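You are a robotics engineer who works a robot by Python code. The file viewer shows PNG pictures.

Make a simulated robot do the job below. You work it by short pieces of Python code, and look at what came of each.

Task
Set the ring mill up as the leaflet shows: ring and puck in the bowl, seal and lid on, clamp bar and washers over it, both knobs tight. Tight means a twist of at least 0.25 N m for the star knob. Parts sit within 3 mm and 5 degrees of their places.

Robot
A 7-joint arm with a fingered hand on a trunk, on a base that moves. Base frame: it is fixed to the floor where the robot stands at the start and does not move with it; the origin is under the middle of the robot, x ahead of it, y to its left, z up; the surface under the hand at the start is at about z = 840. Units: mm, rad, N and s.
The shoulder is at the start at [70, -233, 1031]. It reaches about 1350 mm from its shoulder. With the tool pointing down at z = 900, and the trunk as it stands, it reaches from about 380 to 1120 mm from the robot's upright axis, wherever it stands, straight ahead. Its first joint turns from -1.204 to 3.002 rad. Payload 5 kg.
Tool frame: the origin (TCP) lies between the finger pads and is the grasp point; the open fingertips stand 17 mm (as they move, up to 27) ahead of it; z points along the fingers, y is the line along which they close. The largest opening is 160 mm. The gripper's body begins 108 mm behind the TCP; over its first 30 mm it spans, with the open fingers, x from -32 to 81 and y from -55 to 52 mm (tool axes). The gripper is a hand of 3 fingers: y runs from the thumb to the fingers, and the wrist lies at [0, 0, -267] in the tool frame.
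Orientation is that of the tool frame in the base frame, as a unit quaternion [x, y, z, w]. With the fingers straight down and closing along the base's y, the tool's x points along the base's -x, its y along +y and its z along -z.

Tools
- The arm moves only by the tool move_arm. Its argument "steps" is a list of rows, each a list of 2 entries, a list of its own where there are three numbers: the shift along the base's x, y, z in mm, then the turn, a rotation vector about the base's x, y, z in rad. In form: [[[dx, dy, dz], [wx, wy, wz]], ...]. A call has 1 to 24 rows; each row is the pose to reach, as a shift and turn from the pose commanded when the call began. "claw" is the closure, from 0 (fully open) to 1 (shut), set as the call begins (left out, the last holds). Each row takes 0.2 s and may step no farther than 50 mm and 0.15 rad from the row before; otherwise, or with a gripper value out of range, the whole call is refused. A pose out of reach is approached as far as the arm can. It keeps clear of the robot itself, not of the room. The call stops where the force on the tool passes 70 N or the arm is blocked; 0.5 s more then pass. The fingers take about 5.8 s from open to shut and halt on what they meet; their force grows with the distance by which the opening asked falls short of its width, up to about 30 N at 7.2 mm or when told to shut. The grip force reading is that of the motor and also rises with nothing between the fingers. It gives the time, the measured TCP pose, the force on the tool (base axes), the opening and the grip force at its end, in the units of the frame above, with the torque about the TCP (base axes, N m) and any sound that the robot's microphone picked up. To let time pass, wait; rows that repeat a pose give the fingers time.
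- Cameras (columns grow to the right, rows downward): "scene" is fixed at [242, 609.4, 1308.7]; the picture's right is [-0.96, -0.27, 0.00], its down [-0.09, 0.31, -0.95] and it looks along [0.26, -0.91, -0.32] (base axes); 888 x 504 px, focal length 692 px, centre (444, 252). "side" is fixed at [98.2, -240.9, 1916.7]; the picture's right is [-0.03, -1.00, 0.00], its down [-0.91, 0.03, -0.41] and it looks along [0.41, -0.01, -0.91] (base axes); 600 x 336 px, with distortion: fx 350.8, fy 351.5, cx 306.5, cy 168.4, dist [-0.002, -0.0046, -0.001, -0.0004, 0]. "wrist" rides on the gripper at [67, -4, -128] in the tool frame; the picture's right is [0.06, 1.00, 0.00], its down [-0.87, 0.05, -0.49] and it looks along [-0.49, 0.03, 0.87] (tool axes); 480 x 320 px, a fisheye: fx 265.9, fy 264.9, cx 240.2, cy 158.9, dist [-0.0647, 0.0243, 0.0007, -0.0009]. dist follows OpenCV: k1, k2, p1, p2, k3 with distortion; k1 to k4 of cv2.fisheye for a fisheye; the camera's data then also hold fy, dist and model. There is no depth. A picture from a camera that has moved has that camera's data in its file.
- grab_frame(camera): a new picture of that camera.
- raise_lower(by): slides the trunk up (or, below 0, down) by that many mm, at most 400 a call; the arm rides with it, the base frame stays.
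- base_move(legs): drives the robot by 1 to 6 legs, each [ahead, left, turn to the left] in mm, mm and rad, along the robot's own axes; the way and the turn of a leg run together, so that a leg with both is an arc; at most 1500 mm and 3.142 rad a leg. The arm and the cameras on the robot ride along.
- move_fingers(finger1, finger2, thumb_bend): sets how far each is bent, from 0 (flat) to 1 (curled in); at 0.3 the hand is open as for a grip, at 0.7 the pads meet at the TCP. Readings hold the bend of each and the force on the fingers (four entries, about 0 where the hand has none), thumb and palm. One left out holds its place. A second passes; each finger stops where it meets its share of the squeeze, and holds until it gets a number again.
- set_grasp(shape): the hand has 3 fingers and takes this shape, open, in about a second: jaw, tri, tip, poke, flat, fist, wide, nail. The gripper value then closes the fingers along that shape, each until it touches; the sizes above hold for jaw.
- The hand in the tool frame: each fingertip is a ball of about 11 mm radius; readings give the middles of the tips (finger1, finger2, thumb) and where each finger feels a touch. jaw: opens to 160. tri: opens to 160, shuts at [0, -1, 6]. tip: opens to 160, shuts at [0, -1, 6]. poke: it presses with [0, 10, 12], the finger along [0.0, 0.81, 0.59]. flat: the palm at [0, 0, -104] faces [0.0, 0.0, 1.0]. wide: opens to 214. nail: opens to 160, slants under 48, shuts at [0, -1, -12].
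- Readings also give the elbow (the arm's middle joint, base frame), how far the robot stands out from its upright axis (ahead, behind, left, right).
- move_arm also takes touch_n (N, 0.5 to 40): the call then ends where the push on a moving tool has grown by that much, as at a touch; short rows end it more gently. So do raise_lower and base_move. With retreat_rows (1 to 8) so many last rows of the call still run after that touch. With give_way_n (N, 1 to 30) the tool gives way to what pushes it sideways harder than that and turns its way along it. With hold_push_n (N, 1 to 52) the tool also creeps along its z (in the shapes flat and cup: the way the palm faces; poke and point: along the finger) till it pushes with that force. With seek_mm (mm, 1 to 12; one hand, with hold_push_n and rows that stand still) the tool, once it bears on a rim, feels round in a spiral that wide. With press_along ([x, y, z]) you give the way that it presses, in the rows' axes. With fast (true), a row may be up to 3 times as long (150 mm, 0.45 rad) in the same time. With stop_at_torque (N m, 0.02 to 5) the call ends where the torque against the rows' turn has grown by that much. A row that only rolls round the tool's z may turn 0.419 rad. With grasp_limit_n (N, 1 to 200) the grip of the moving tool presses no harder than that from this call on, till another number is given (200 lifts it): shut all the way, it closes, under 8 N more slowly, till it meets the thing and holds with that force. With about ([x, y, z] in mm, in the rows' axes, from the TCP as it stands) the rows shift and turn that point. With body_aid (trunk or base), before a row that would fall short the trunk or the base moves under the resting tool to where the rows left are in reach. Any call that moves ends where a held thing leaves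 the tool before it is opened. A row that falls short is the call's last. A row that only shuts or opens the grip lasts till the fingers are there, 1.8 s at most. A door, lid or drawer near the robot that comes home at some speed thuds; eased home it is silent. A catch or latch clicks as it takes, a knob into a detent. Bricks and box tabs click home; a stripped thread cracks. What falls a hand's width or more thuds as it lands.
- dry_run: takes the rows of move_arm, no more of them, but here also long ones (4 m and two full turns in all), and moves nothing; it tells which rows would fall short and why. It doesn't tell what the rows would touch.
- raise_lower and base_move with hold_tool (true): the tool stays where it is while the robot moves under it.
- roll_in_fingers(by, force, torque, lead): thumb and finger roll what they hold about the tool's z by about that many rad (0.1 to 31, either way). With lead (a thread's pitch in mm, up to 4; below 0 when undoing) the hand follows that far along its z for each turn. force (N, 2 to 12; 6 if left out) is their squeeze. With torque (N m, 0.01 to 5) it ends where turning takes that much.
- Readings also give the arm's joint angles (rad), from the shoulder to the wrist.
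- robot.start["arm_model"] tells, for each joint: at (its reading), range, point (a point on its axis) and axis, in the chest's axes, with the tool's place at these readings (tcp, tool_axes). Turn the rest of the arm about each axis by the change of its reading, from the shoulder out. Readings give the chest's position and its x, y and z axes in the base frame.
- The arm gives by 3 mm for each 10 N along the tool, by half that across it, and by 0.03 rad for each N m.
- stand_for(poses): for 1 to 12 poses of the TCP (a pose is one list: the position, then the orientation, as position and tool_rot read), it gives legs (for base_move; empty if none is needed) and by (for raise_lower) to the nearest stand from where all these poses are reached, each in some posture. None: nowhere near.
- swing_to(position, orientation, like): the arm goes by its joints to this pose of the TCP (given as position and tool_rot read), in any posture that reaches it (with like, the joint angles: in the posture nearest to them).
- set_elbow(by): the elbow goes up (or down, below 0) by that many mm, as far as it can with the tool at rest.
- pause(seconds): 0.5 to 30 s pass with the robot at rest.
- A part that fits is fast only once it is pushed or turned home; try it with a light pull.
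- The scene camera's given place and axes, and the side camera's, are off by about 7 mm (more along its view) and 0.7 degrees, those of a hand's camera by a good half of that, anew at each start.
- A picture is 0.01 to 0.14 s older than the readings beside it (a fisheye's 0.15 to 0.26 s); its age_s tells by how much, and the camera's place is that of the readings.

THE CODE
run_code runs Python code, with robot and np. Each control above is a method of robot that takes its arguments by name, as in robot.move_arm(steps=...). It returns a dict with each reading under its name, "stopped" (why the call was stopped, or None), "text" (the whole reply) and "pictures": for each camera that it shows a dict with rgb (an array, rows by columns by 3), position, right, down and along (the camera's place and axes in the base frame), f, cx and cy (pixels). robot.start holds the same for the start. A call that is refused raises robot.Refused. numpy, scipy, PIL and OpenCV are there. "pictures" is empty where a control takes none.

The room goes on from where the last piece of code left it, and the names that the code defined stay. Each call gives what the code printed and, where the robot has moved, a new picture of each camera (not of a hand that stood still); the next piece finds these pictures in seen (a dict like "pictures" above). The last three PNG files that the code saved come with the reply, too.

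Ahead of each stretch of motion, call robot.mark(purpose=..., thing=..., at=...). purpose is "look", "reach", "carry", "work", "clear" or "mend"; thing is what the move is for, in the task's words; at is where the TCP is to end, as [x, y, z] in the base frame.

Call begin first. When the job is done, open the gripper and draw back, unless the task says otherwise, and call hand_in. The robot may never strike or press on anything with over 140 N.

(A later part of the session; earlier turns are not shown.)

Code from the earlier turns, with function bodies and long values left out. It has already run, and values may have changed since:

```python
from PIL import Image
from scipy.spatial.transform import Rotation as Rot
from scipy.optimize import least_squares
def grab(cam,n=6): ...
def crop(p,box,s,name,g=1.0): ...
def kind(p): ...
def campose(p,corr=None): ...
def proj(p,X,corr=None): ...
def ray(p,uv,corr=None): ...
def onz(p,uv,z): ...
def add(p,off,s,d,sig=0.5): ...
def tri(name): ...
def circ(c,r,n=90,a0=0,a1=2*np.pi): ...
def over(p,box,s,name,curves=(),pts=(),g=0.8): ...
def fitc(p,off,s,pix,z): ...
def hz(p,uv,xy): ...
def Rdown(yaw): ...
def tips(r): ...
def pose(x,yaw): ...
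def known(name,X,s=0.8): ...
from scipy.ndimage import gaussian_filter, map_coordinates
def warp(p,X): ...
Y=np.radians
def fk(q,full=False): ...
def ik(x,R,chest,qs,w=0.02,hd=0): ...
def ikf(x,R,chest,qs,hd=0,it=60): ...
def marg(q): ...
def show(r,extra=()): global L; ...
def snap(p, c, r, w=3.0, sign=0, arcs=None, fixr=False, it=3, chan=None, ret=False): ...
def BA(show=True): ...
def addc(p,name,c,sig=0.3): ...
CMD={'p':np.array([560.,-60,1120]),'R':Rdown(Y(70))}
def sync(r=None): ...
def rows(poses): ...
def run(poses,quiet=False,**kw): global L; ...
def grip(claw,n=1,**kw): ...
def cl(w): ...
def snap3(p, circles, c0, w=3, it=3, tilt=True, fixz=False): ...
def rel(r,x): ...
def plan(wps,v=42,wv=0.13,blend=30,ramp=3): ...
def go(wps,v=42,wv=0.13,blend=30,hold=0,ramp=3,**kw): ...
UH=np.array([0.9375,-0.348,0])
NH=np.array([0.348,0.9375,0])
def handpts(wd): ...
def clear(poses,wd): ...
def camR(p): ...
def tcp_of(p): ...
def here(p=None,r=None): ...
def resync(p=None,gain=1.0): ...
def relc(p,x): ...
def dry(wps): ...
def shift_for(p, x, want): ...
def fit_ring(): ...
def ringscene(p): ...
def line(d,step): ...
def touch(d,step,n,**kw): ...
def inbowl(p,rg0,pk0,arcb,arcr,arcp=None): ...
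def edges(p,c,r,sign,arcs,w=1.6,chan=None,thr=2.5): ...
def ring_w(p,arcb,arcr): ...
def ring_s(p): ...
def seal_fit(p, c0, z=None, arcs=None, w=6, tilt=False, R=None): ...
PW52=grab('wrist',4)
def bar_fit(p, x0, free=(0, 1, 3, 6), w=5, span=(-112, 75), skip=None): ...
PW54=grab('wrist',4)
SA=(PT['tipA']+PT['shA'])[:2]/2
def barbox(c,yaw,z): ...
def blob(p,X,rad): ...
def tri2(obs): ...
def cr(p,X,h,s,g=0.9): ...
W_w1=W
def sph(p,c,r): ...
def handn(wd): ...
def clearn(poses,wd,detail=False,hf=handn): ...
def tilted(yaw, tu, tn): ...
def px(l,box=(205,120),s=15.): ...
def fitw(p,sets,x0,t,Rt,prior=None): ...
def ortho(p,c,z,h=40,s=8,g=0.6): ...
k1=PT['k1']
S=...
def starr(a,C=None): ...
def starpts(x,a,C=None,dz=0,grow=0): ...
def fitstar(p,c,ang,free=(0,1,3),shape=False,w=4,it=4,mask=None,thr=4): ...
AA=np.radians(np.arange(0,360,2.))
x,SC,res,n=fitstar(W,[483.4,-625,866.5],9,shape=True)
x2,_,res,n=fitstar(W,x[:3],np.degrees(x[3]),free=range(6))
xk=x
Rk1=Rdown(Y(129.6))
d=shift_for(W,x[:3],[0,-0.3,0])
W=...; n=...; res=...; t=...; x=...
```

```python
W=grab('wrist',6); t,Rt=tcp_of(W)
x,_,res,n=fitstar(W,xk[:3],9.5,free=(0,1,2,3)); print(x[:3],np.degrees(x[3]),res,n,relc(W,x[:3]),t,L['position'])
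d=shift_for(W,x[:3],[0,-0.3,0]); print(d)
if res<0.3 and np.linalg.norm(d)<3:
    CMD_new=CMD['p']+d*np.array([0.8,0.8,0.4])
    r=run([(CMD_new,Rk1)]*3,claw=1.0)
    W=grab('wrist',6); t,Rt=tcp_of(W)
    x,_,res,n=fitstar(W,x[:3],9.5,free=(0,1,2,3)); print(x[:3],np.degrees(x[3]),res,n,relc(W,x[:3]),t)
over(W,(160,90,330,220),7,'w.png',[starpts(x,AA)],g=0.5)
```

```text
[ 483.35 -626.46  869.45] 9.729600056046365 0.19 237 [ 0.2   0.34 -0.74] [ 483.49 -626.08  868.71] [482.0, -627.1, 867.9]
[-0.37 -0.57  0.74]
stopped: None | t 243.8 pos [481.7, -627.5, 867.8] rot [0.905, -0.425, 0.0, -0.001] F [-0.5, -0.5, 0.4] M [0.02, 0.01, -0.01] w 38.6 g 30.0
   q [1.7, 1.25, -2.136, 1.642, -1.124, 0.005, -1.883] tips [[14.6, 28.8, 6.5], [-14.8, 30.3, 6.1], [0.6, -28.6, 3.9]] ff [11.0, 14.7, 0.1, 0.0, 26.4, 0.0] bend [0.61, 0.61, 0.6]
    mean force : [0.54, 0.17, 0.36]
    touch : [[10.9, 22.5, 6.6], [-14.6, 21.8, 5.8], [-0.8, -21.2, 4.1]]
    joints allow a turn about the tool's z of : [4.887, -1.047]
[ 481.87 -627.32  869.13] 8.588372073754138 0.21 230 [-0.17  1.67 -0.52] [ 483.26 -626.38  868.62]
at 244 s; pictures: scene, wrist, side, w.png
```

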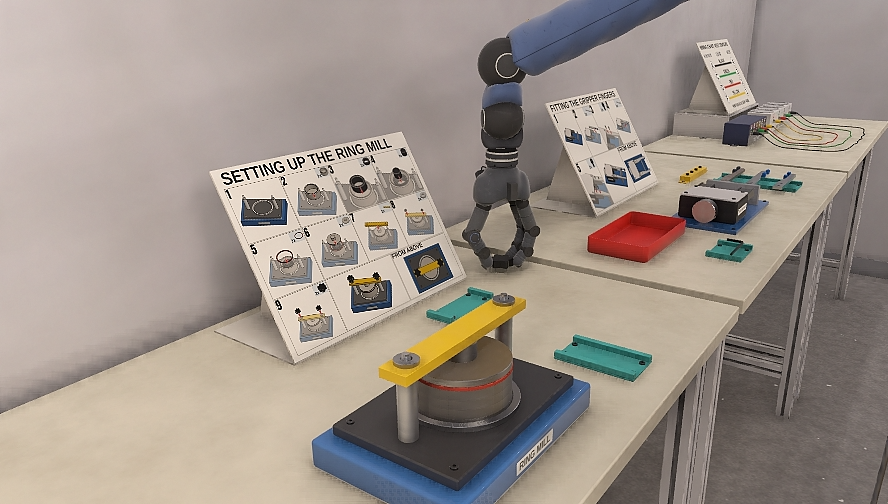

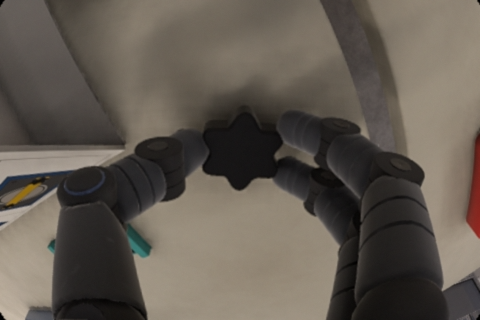

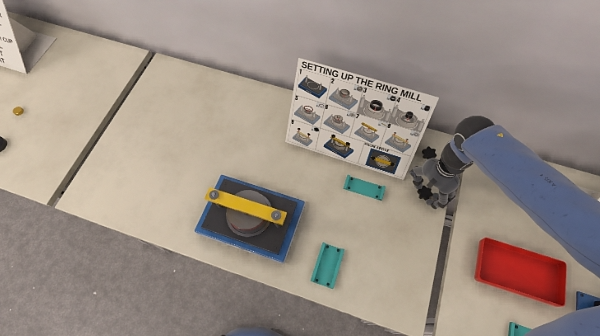

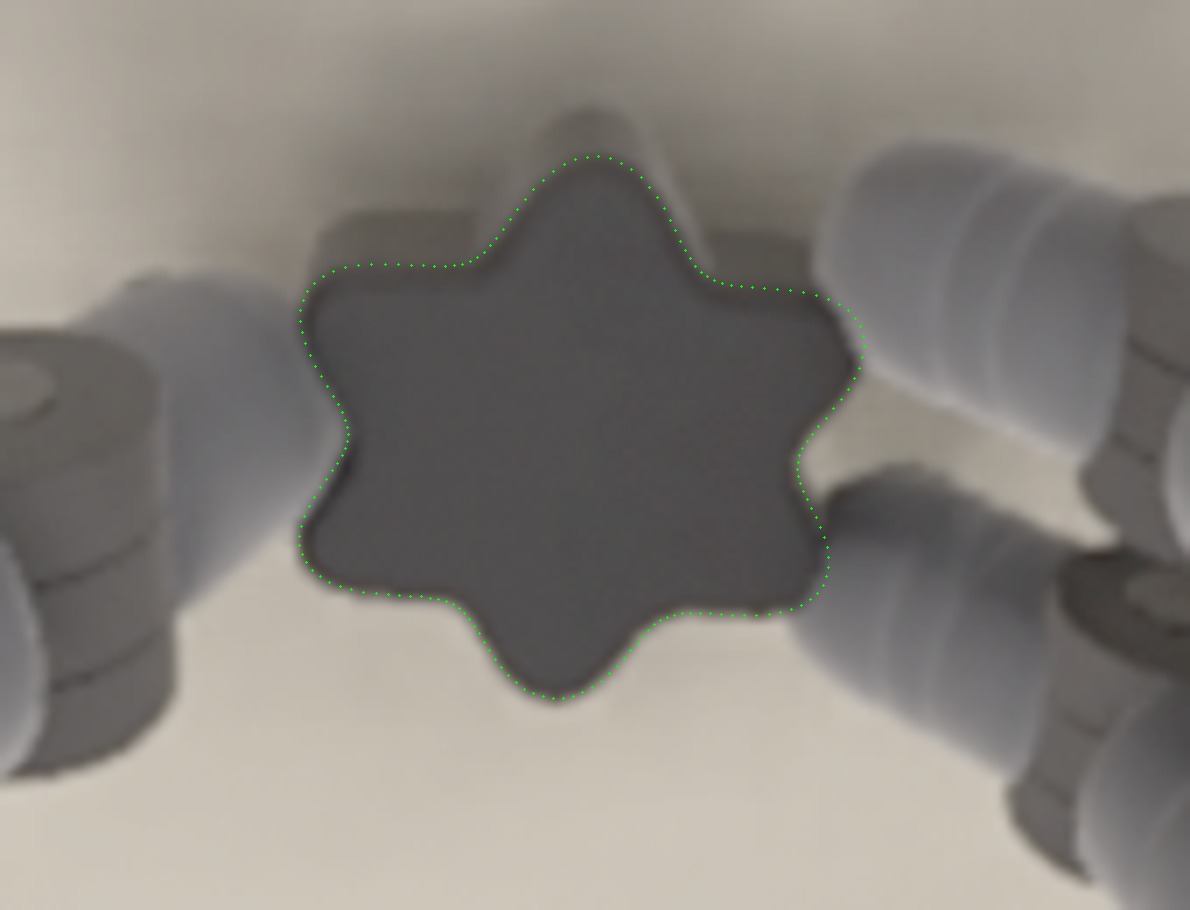

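```python
robot.mark(purpose='carry',thing='star knob',at=[449,18.5,1015])
p0=CMD['p'].copy(); R250=Rdown(Y(250))
pre=np.r_[SA[:2],1028.]-26*NH-1.7*UH
wps=[(p0+[-3,0,50],Rk1,1.5),(np.array([440,-520,1010.]),Rdown(Y(150))),(np.array([405,-250,1055.]),Rdown(Y(200))),(np.r_[SA[:2],1042.]-75*NH,Rdown(Y(243))),(pre,R250,1.2)]
print(clear(plan(wps),40),len(plan(wps)))
if dry(wps):
    r=go(wps,hold=2)
    W=grab('wrist',10);S=grab('scene',10); t,Rt=tcp_of(W); print(t,CMD['p'])
    x,_,res,n=fitstar(W,t+Rt.apply([-.2,1.7,-.5]),8.6+120.4,free=(0,1,2,3)); print(x[:3],np.degrees(x[3]),res,n,relc(W,x[:3]))
    over(W,(160,0,330,220),5,'w.png',[starpts(x,AA),circ(np.r_[SA[:2],988.7],3.8,30),circ(np.r_[SA[:2],982],13.8,80)],g=0.6)
    crop(S,(360,270,480,390),8,'s.png',0.7)
```

```text
{'leaf': 35, 'wall': 187, 'post': 30} 22
dry: every row is in reach
stopped: None | t 249.6 pos [441.9, -6.2, 1029.2] rot [0.821, 0.572, -0.001, -0.001] F [-0.7, -0.1, 1.0] M [0.0, -0.01, -0.03] w 37.3 g 20.8
   q [1.854, 0.421, -1.97, 2.112, -1.199, 0.079, -2.704] tips [[14.6, 28.8, 6.5], [-15.9, 29.0, 5.5], [-0.7, -30.5, 5.2]] ff [8.4, 11.1, 0.0, 0.0, 19.8, 0.1] bend [0.61, 0.61, 0.61]
    mean force : [-0.07, 0.13, -0.52]
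    touch : [[11.5, 21.8, 5.8], [-13.8, 22.4, 6.0], [-0.4, -20.5, 4.9]]
    joints allow a turn about the tool's z of : [5.76, -0.349]
[ 441.18   -5.73 1030.18] [ 439.65   -5.77 1028.  ]
[ 442.11   -6.15 1030.47] 128.07961211428 0.21 231 [-0.07  1.02 -0.3 ]
at 250 s; pictures: scene, wrist, side, w.png, s.png
```

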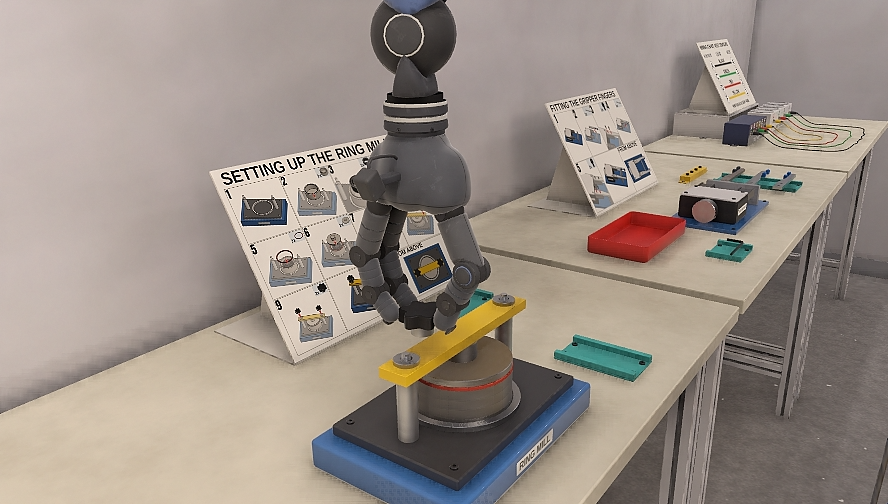

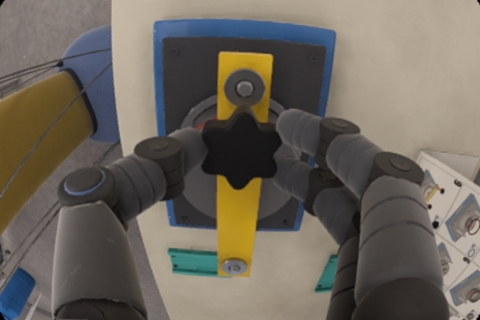

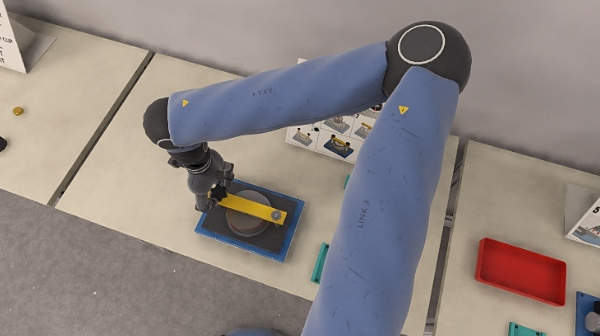

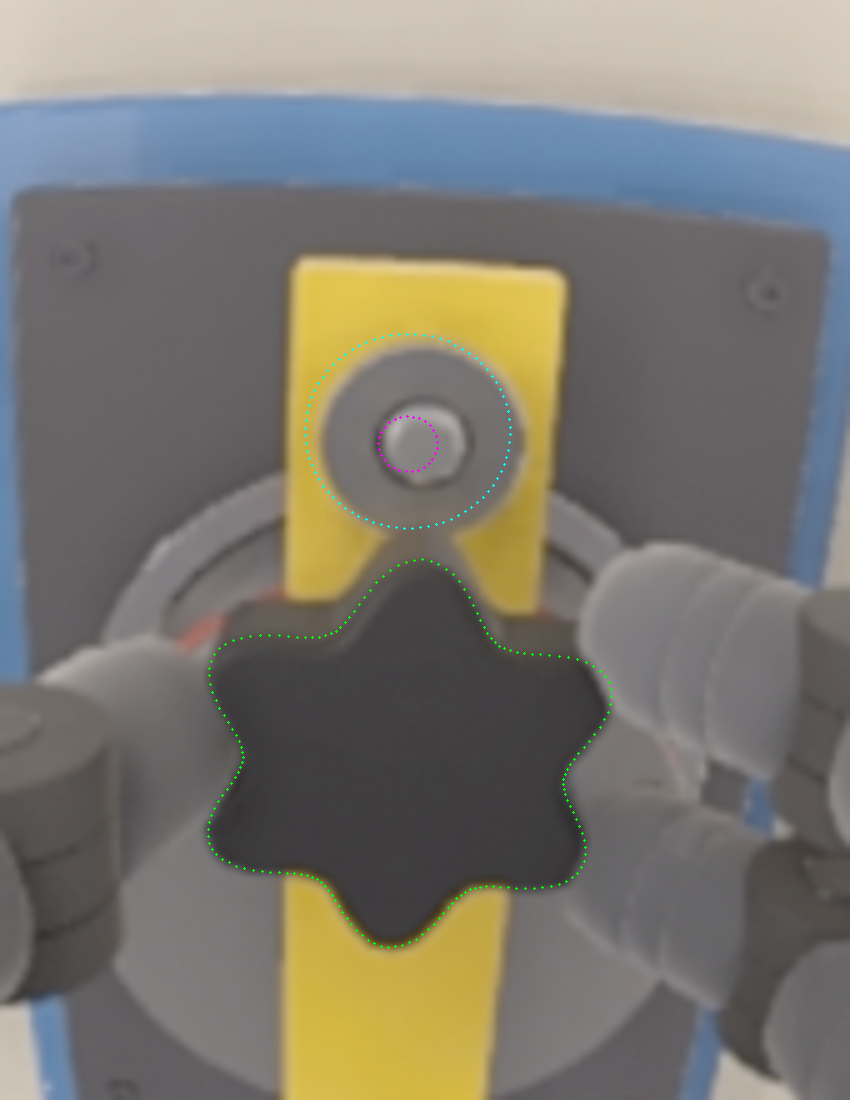

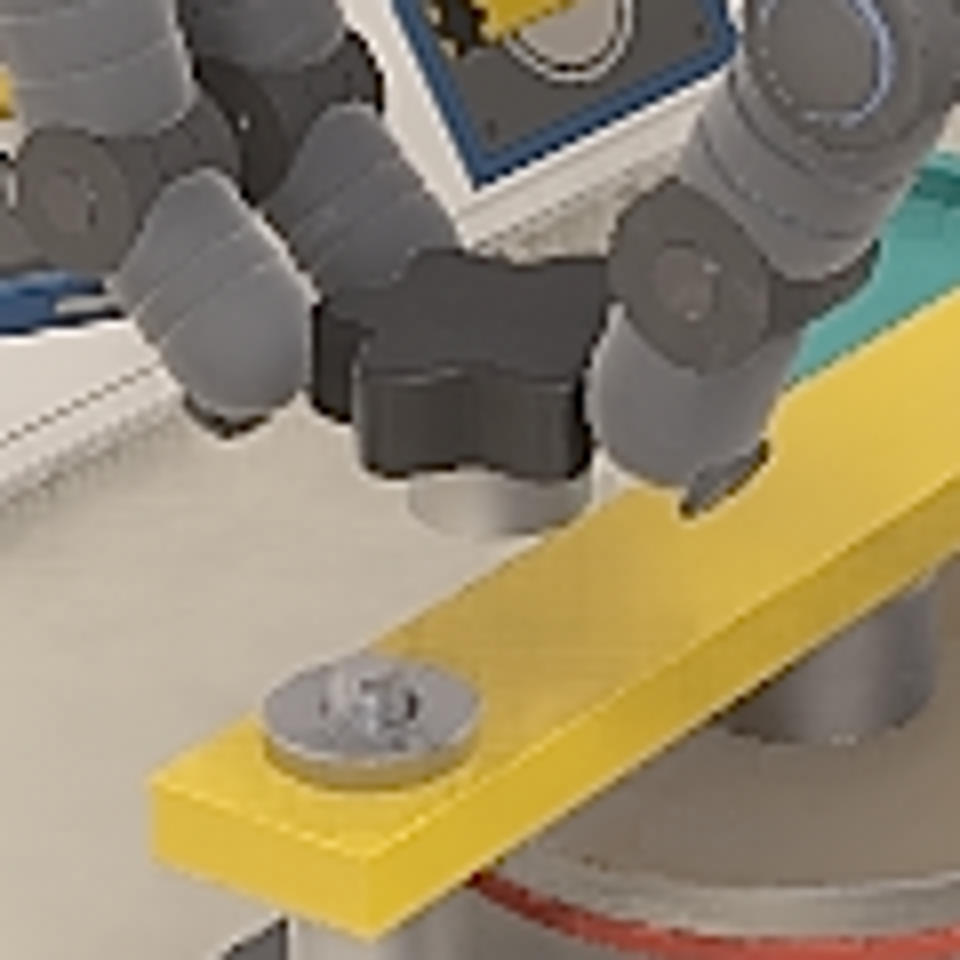

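```python
W_A=W;S_A=S
mk=lambda uv:~((uv[:,0]>276)&(uv[:,1]<141)&(uv[:,1]>131))
x6,_,res,n=fitstar(W,x[:3],np.degrees(x[3]),free=range(6),mask=mk); print(x6[:3],np.degrees(x6[3:]),res,n,relc(W,x6[:3]))
sA,rs,res,n=snap(W,onz(W,(245,89),985),5,2,sign=-1); print('stud',sA,rs,res,n)
cw,rw,res,n=snap(W,onz(W,(245,88),982),13.8,3,sign=1,chan=(1,0,-1),arcs=[(-70,210)]); print('washer',cw,rw,res,n)
def hub(x,dz,r=11): return x[:3]+Rot.from_rotvec([x[4],x[5],0]).apply(circ(np.array([0,0,dz]),r,50))
over(W,(205,40,290,200),7,'w.png',[starpts(x6,AA),starpts(x6,AA,dz=-13),circ(np.r_[sA[:2],988.7],3.8,30),circ(cw,rw,80)],g=0.6)
over(S,(385,290,445,375),14,'s.png',[starpts(x,AA),starpts(x,AA,dz=-13),hub(x,-25),circ(np.r_[sA[:2],988.7],3.8,30),circ(cw,rw,80)],g=0.55)
print(np.degrees((Rt*R250.inv()).as_rotvec()),np.degrees((Rot.from_quat(L['tool_rot'])*R250.inv()).as_rotvec()))
```

```text
[ 442.22   -5.88 1031.05] [128.09   0.96  -0.16] 0.2 226 [ 0.23  1.03 -0.88]
stud [452.08  16.51 985.  ] 5.33 0.1 120
washer [451.85  16.15 982.  ] 14.08 0.1 94
[ 0.17  0.22 -0.54] [ 0.03  0.16 -0.27]
at 250 s; pictures: w.png, s.png
```

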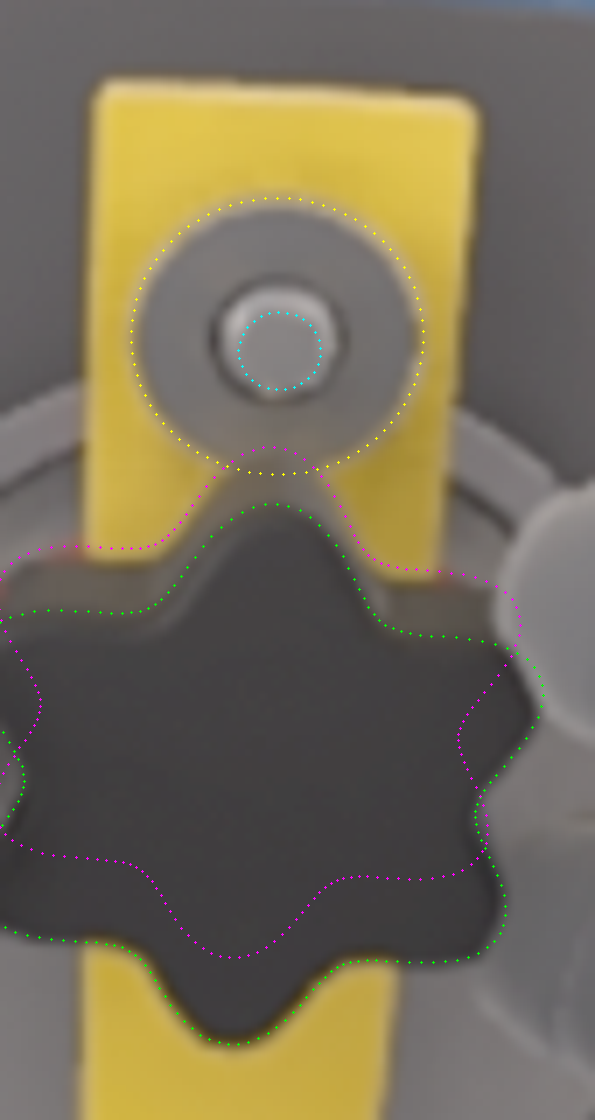

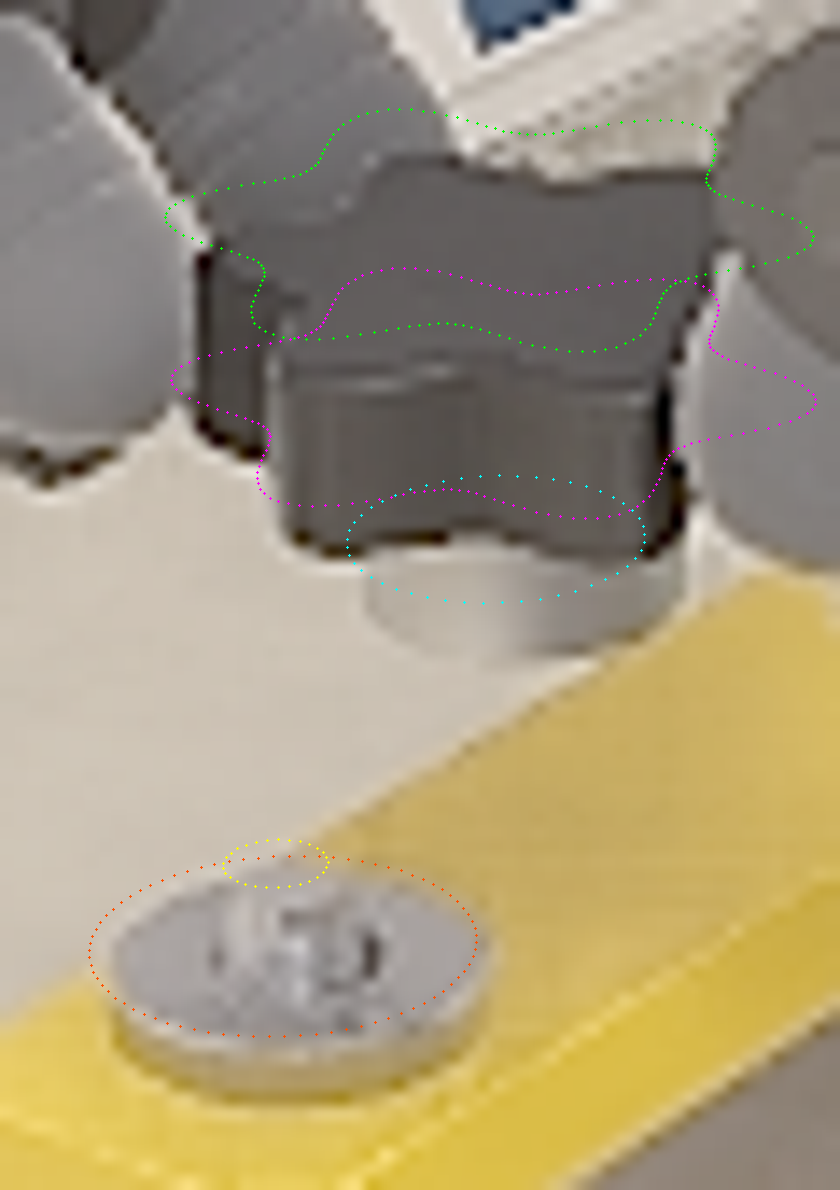

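```python
def barend(p,s0,sg,along=(14,21)):
    # bar's side edges and end edge near stud s0 (sg=+1 for A end, -1 for B end); gives mid offset (u), end offset (n), width, on plane z=978
    img=p['rgb'].astype(float); g=img[...,0]*.6+img[...,1]*.4
    nb=np.array([np.cos(Y(69.74)),np.sin(Y(69.74)),0])*sg; ub=np.array([np.sin(Y(69.74)),-np.cos(Y(69.74)),0]); c=np.r_[s0[:2],978.]
    def edge(base,dirv,rng):
        s=np.arange(rng[0],rng[1],.05); pr=0
        for b in base:
            uv=proj(p,b+s[:,None]*dirv); pr=pr+map_coordinates(g,[uv[:,1]-.5,uv[:,0]-.5],order=3)
        d=-np.gradient(pr); j=d.argmax(); m=slice(max(j-14,0),j+15); return float((s[m]*d[m]).sum()/d[m].sum())
    B=[c+a*nb for a in np.arange(along[0],along[1],.5)]
    e1=edge(B,ub,(11,22)); e2=edge(B,-ub,(11,22)); e3=edge([c+a*ub for a in np.arange(-11,11.1,1.)],nb,(17,32))
    return c+(e1-e2)/2*ub+e3*nb,e1+e2
eA,wA=barend(W_A,sA,1); print(eA,wA,eA-sA)
xy=CMD['p'][:2]+np.array([10.1,22.9])
r=go([(np.r_[xy,1022.],None),(np.r_[xy,1017.5],None,1.5)],v=10,ramp=1,blend=4,hold=2)
W=grab('wrist',10);S=grab('scene',10); t,Rt=tcp_of(W); print(t,CMD['p'])
x,_,res,n=fitstar(W,t+Rt.apply([0,1,-.5]),128,free=(0,1,2,3),mask=mk); print(x[:3],np.degrees(x[3]),res,n,relc(W,x[:3]))
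e2,w2_=barend(W,sA,1); print(e2,w2_)
over(W,(190,40,300,200),7,'w.png',[starpts(x,AA)],[e2],g=0.6)
over(S,(375,300,435,385),14,'s.png',[starpts(x,AA),starpts(x,AA,dz=-13),hub(x,-26,12),circ(np.r_[SA[:2],988.7],3.8,30),circ(np.r_[SA[:2],982],13.8,80)],g=0.55)
```

```text
[460.01  39.28 978.  ] 36.52718075405907 [ 7.93 22.77 -7.  ]
stopped: None | t 251.0 pos [450.3, 18.0, 1017.5] rot [0.821, 0.572, -0.001, -0.001] F [-0.7, 0.9, -0.8] M [0.02, -0.04, -0.01] w 37.3 g 21.5
   q [1.831, 0.377, -1.967, 2.065, -1.196, 0.073, -2.705] tips [[14.6, 28.8, 6.5], [-15.9, 29.0, 5.5], [-0.7, -30.5, 5.2]] ff [8.9, 10.7, 0.1, 0.1, 20.4, 0.0] bend [0.61, 0.61, 0.61]
    mean force : [-0.18, 1.43, -0.58]
    touch : [[11.4, 21.5, 6.7], [-13.6, 20.5, 5.8], [-0.2, -21.4, 5.1]]
    joints allow a turn about the tool's z of : [5.76, -0.349]
[ 450.52   16.96 1019.03] [ 449.75   17.13 1017.5 ]
[ 451.09   15.77 1017.64] 128.1281123755262 0.4 222 [-0.92  0.96  1.39]
[459.52  40.39 978.  ] 36.31474073187009
at 251 s; pictures: scene, wrist, side, w.png, s.png
```

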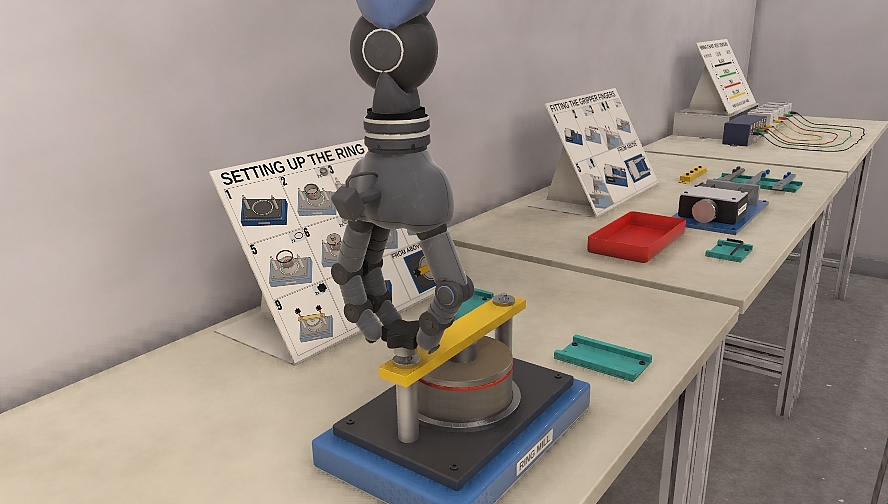

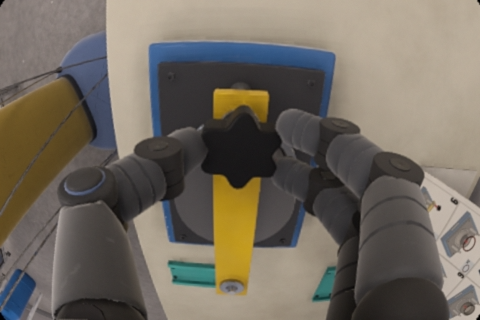

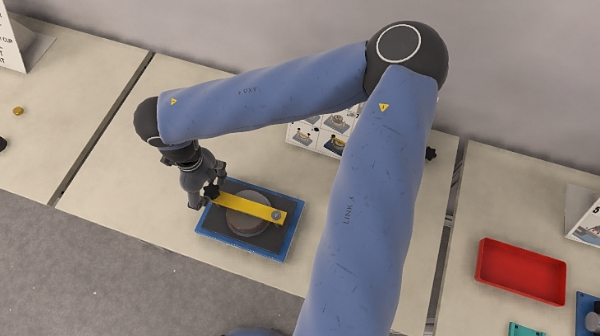

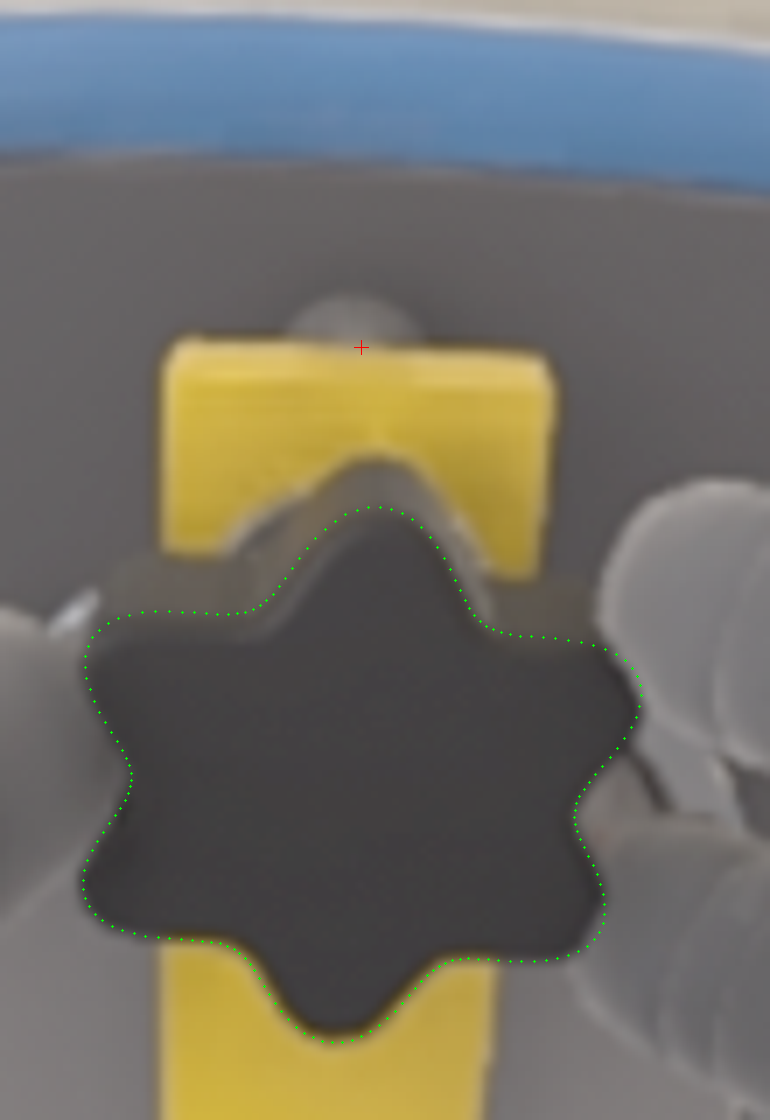

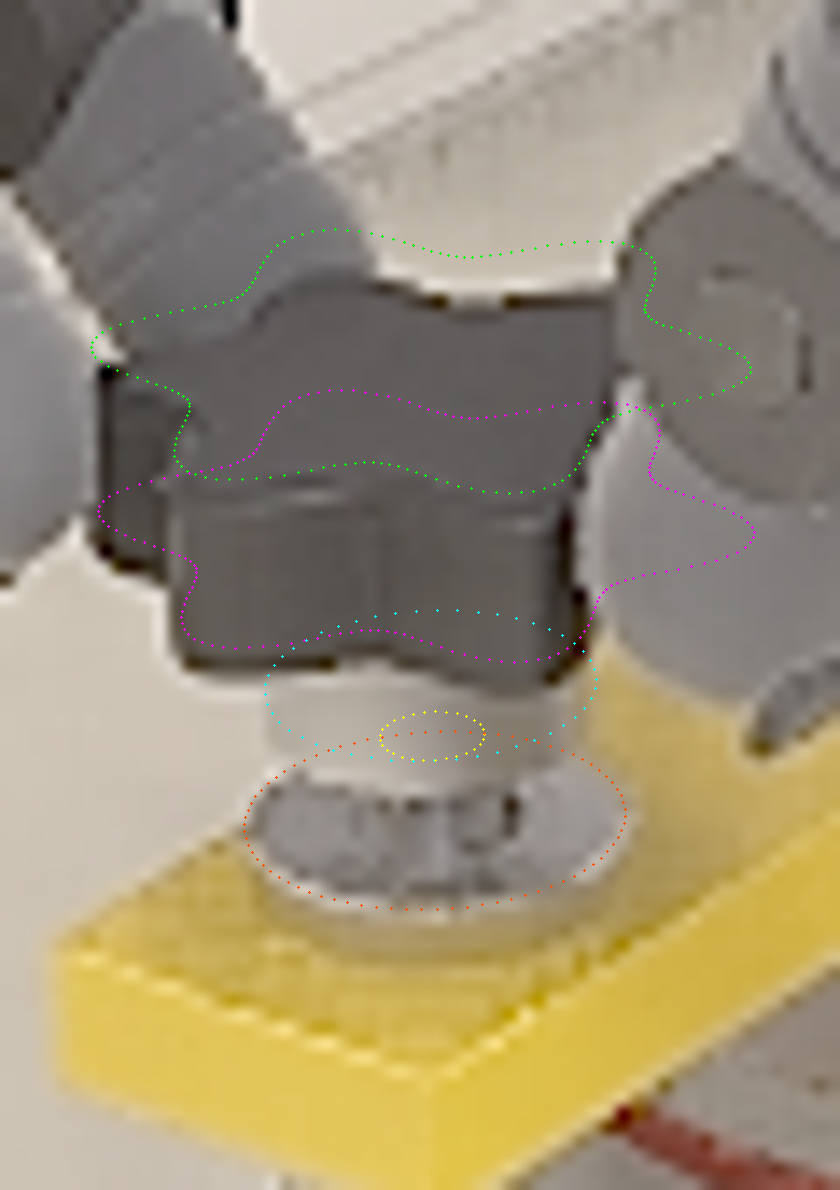

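```python
p1=CMD['p']+np.array([-0.4,-0.4,0])
ps=[(p1+np.array([0,0,-dz]),CMD['R']) for dz in [0.3,1.5,3,4.5,6,7.5,9]]
r=run(ps,touch_n=3.0); CMD['p'][:2]=p1[:2]
W=grab('wrist',6);S=grab('scene',10); t,Rt=tcp_of(W); print(t,CMD['p'],barend(W,sA,1))
over(S,(375,300,435,385),14,'s.png',[circ(np.r_[SA[:2],988.7],12,60),circ(np.r_[SA[:2],982],12,60)],g=0.55)
```

```text
stopped: stopped in row 3: the force on the tool changed by as much as was asked; the commanded pose now lies on the row's line, as far along as the tool got | t 252.2 pos [450.7, 18.7, 1016.2] rot [0.821, 0.572, 0.0, -0.001] F [0.6, 5.7, -2.2] M [-0.06, -0.06, -0.01] w 37.5 g 25.1
   q [1.829, 0.375, -1.969, 2.065, -1.196, 0.07, -2.704] tips [[14.6, 28.8, 6.5], [-15.9, 29.0, 5.5], [-0.7, -30.5, 5.2]] ff [9.9, 13.0, 0.0, 0.0, 24.0, 0.0] bend [0.61, 0.61, 0.61]
    touch : [[11.1, 22.4, 6.0], [-14.5, 21.0, 7.2], [0.0, -21.8, 5.2]]
    joints allow a turn about the tool's z of : [5.76, -0.349]
    stopped in row 3 : the force on the tool changed by as much as was asked; the commanded pose now lies on the row's line, as far along as the tool got
[ 450.8    18.43 1018.05] [ 449.35   16.73 1016.2 ] (array([459.58,  40.97, 978.  ]), 36.40791119320201)
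at 252 s; pictures: scene, wrist, side, s.png
```

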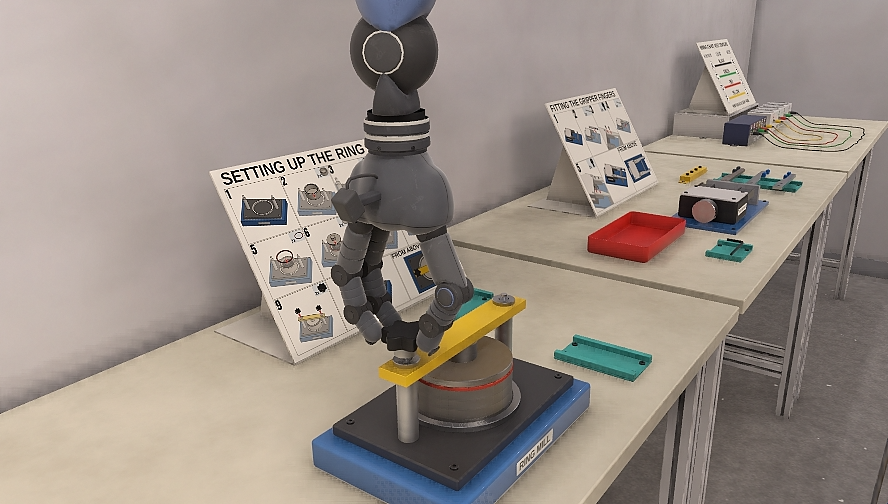

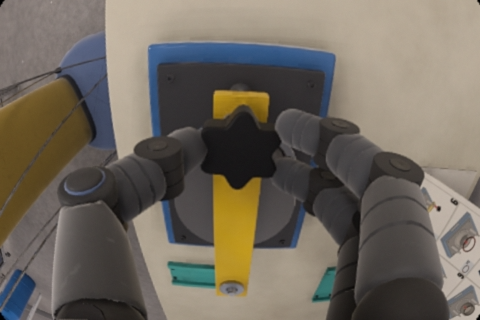

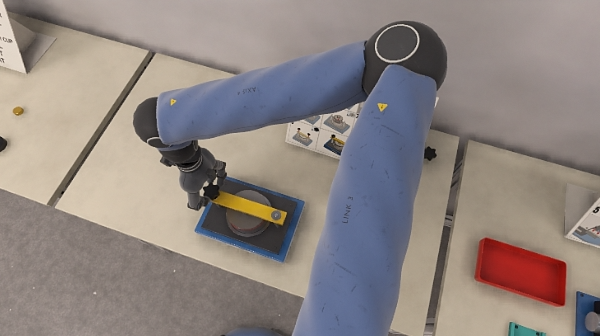

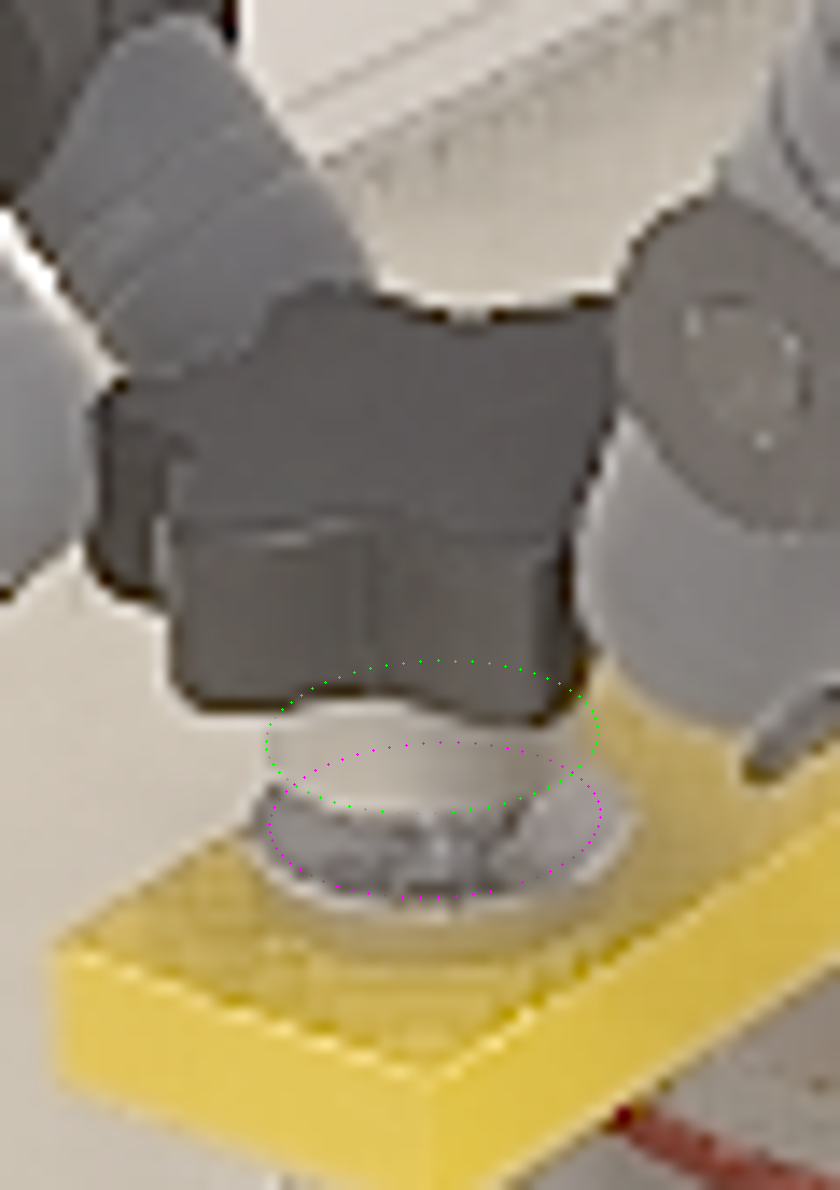

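```python
robot.mark(purpose='work',thing='star knob',at=[450.3,18.3,1009])
YAW=250.0
def turn(deg,ecc=(0,1.0),lead=0.0,shift=(0,0,0),step=0.38,**kw):
    # roll about the vertical through tool point ecc; deg<0 is clockwise from above
    global YAW,L
    n=int(np.ceil(abs(Y(deg))/step))+1; prof=np.ones(n); prof[0]=prof[-1]=.5; f=np.cumsum(prof)/prof.sum()
    e=np.r_[ecc,0]; R0=CMD['R']; p0=CMD['p'].copy(); ps=[]
    for i,a in enumerate(f):
        R=Rot.from_euler('z',Y(deg*a))*R0
        ps.append((R0.apply(e)-R.apply(e)+np.array(shift)*min(1,(i+1)/2)+[0,0,lead*deg*a/360],Y(deg*a)))
    j0=L['joint angles'][6]
    r=robot.move_arm(steps=[[[float(v) for v in d],[0.,0.,float(a)]] for d,a in ps],**kw); L=r
    if r['stopped']:
        got=-np.degrees(r['joint angles'][6]-j0); R=Rot.from_euler('z',Y(got))*R0
        CMD['p']=p0+R0.apply(e)-R.apply(e)+np.array(shift)+[0,0,lead*got/360]
    else:
        got=deg; R=Rot.from_euler('z',Y(got))*R0; CMD['p']=p0+ps[-1][0]
    CMD['R']=R; YAW+=got
    if 'hold_push_n' in kw: CMD['p'][2]=r['position'][2]
    show(r); print('   turned',round(got,1),'yaw',round(YAW,1),'CMD',CMD['p']); return r
try:
    r=turn(-318,shift=(0.1,1.4,0),lead=1.5,hold_push_n=3,stop_at_torque=0.4)
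except robot.Refused as e: print('refused',e)
W=grab('wrist',6);S=grab('scene',10); t,Rt=tcp_of(W); print(t)
over(S,(375,300,435,385),14,'s.png',[circ(np.r_[SA[:2],988.7],12,60),circ(np.r_[SA[:2],982],12,60)],g=0.55)
```

```text
stopped: None | t 257.3 pos [449.0, 18.2, 1015.5] rot [0.56, 0.829, 0.001, 0.0] F [-3.7, 3.0, 1.2] M [-0.02, -0.13, 0.02] w 38.3 g 29.9
   q [1.59, 0.428, -1.667, 2.044, -1.484, -0.031, 2.8] tips [[14.6, 28.8, 6.5], [-15.9, 29.0, 5.5], [0.6, -30.4, 4.0]] ff [13.5, 15.1, 0.0, 0.0, 30.8, 0.0] bend [0.61, 0.61, 0.61]
    touch : [[11.2, 22.1, 5.6], [-14.0, 22.3, 6.3], [-0.7, -21.1, 4.2]]
    joints allow a turn about the tool's z of : [0.175, -5.76]
   turned -318 yaw -68.0 CMD [ 449.46   17.41 1015.5 ]
[ 449.61   17.7  1015.07]
at 257 s; pictures: scene, wrist, side, s.png
```

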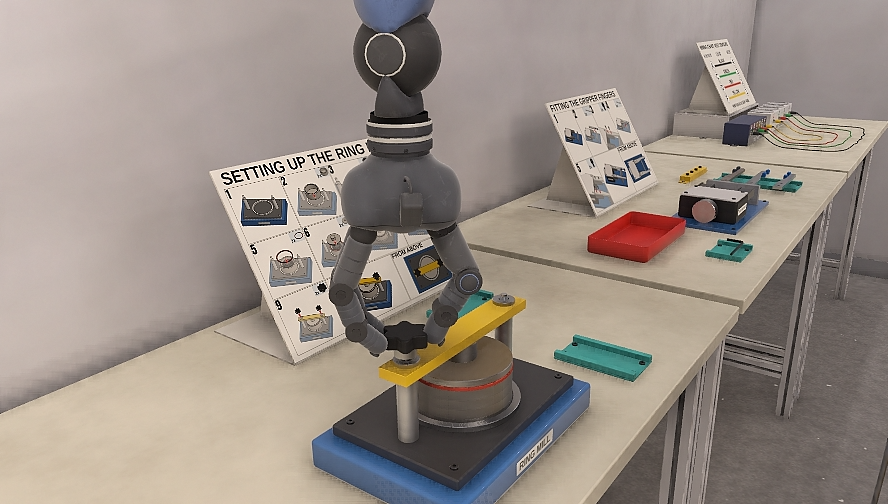

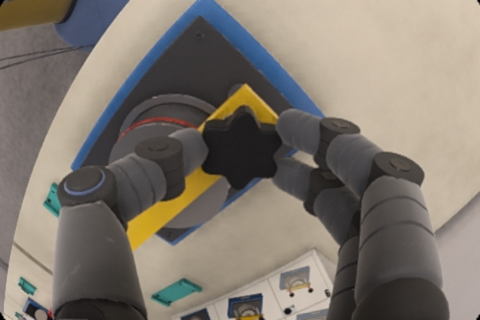

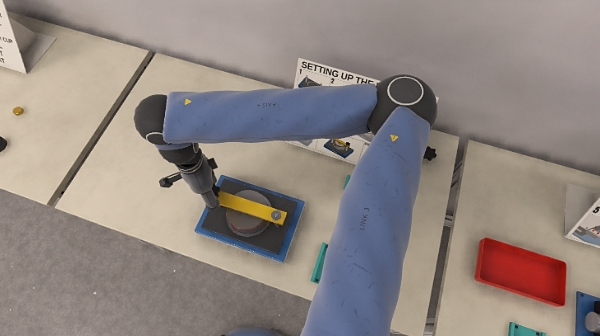

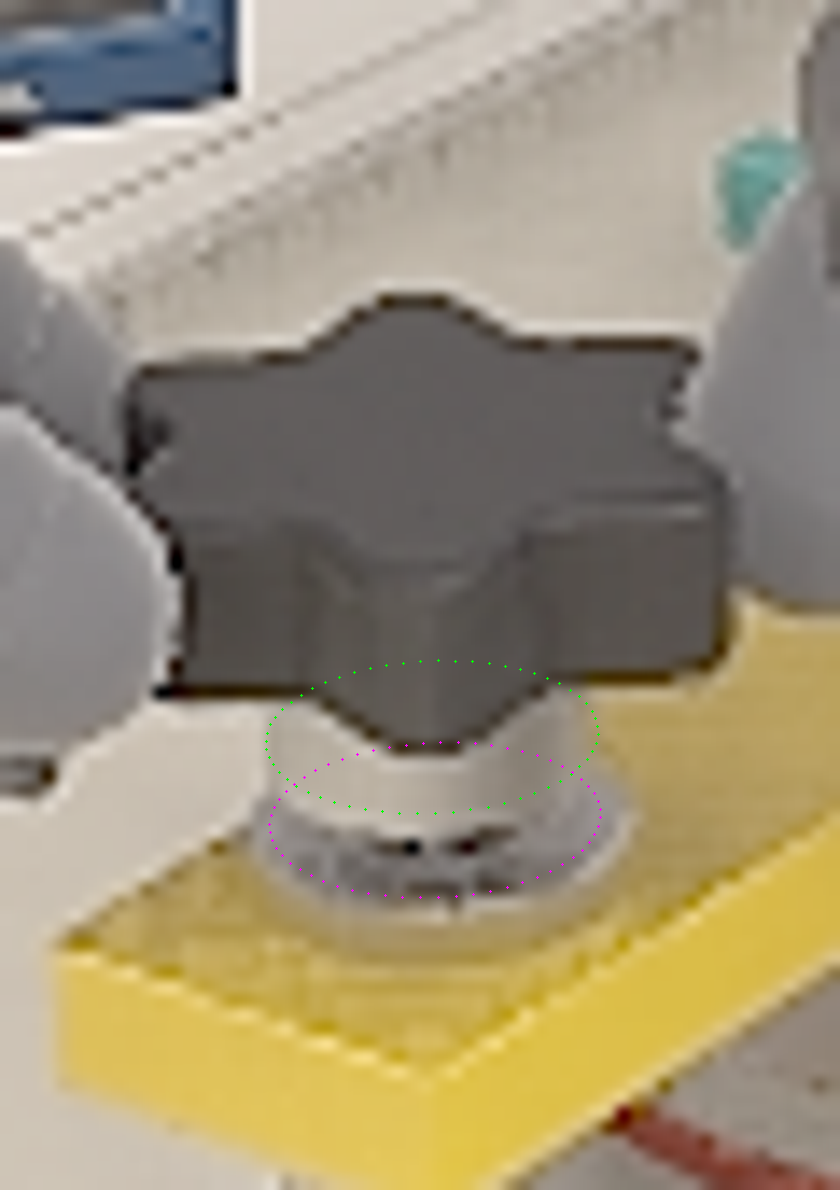

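```python
def knobrel(W,verbose=True):
    t,Rt=tcp_of(W); yw=np.degrees(np.arctan2(*Rt.apply([0,1,0])[[1,0]]))-90
    x,_,res,n=fitstar(W,t+Rt.apply([0,.8,-.5]),yw,free=(0,1,2,3),mask=lambda uv:(uv[:,1]>137)|(np.abs(uv[:,0]-243)<12),w=5,it=5)
    rel=relc(W,x[:3]); da=(np.degrees(x[3])-yw+30)%60-30
    if verbose: print('   knob rel',rel,'dang',round(da,1),'res',res,n,'top z',round(x[2],1))
    return rel,da,res,x
def regrip(back=300,shift=(0,0,0)):
    global YAW
    grip(cl(55),1,quiet=True)
    turn(back,shift=shift)
    W=grab('wrist',2); rel,da,res,x=knobrel(W)
    d=CMD['R'].apply(rel-np.array([0,.9,-.5])) if res<0.35 else np.zeros(3); da=da if res<.35 and abs(da)>3 else 0
    d=np.clip(d*[.7,.7,.3],-2,2); da=float(np.clip(da,-20,20)); YAW+=da
    return run([(CMD['p']+d,Rot.from_euler('z',Y(da))*CMD['R'])]*2,claw=1.0)
def look(s,name='s.png'):
    S=grab('scene',8); u=proj(S,np.r_[s[:2],995]); b=(int(u[0]-30),int(u[1]-42),int(u[0]+30),int(u[1]+36))
    over(S,b,14,name,[circ(np.r_[s[:2],988.7],12,60),circ(np.r_[s[:2],982],12,60)],g=0.55); return S
knobrel(W); SS=[S]
regrip(shift=(-0.7,0.6,0))
r=turn(-300,lead=1.5,stop_at_torque=0.2)
SS.append(look(SA)); W=grab('wrist',4); knobrel(W)
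```

```text
knob rel [ 0.17  1.26 -0.68] dang -1.6 res 0.18 175 top z 1015.7
stopped: None | t 262.9 pos [448.8, 18.3, 1015.4] rot [0.898, 0.44, -0.001, 0.0] F [-0.3, 1.3, 0.0] M [0.02, 0.0, 0.0] w 55.3 g 0.0
   q [1.923, 0.33, -2.093, 2.073, -1.066, 0.105, -2.372] tips [[15.2, 38.1, 6.3], [-14.7, 37.9, 6.1], [0.4, -39.0, 5.6]] ff [0.0, 0.0, 0.0, 0.0, 0.0, 0.0] bend [0.56, 0.56, 0.56]
    joints allow a turn about the tool's z of : [5.411, -0.698]
   turned 300 yaw 232.0 CMD [ 448.9   19.  1015.5]
   knob rel [ 0.74  1.76 -0.85] dang -1.2 res 0.2 176 top z 1016.0
stopped: None | t 264.6 pos [449.0, 18.8, 1014.8] rot [0.899, 0.438, 0.0, -0.001] F [-1.0, 0.5, 0.2] M [0.01, -0.04, 0.05] w 38.5 g 30.2
   q [1.922, 0.33, -2.093, 2.072, -1.066, 0.105, -2.368] tips [[14.7, 28.9, 6.0], [-15.4, 28.4, 5.7], [0.1, -29.9, 4.4]] ff [10.1, 11.8, 0.0, 0.0, 23.2, 0.1] bend [0.61, 0.61, 0.61]
    touch : [[11.3, 22.4, 5.9], [-14.4, 21.5, 6.4], [-0.3, -20.3, 4.4]]
    joints allow a turn about the tool's z of : [5.411, -0.698]
stopped: None | t 268.3 pos [449.7, 17.5, 1013.3] rot [0.56, 0.828, 0.001, -0.002] F [-3.7, 0.3, 2.0] M [-0.02, -0.07, 0.08] w 38.1 g 30.2
   q [1.775, 0.393, -1.906, 2.059, -1.257, 0.047, 2.829] tips [[14.7, 28.9, 6.0], [-15.4, 28.4, 5.7], [-0.4, -28.7, 3.7]] ff [12.5, 15.2, 0.1, 0.0, 30.5, 0.0] bend [0.61, 0.61, 0.61]
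    touch : [[11.0, 22.3, 6.1], [-13.9, 21.4, 6.3], [-0.8, -20.4, 4.3]]
    joints allow a turn about the tool's z of : [0.175, -5.934]
   turned -300 yaw -68.0 CMD [ 449.56   18.05 1014.36]
   knob rel [ 0.26  1.75 -1.53] dang -2.3 res 0.2 177 top z 1015.2
at 268 s; pictures: scene, wrist, side, s.png
```

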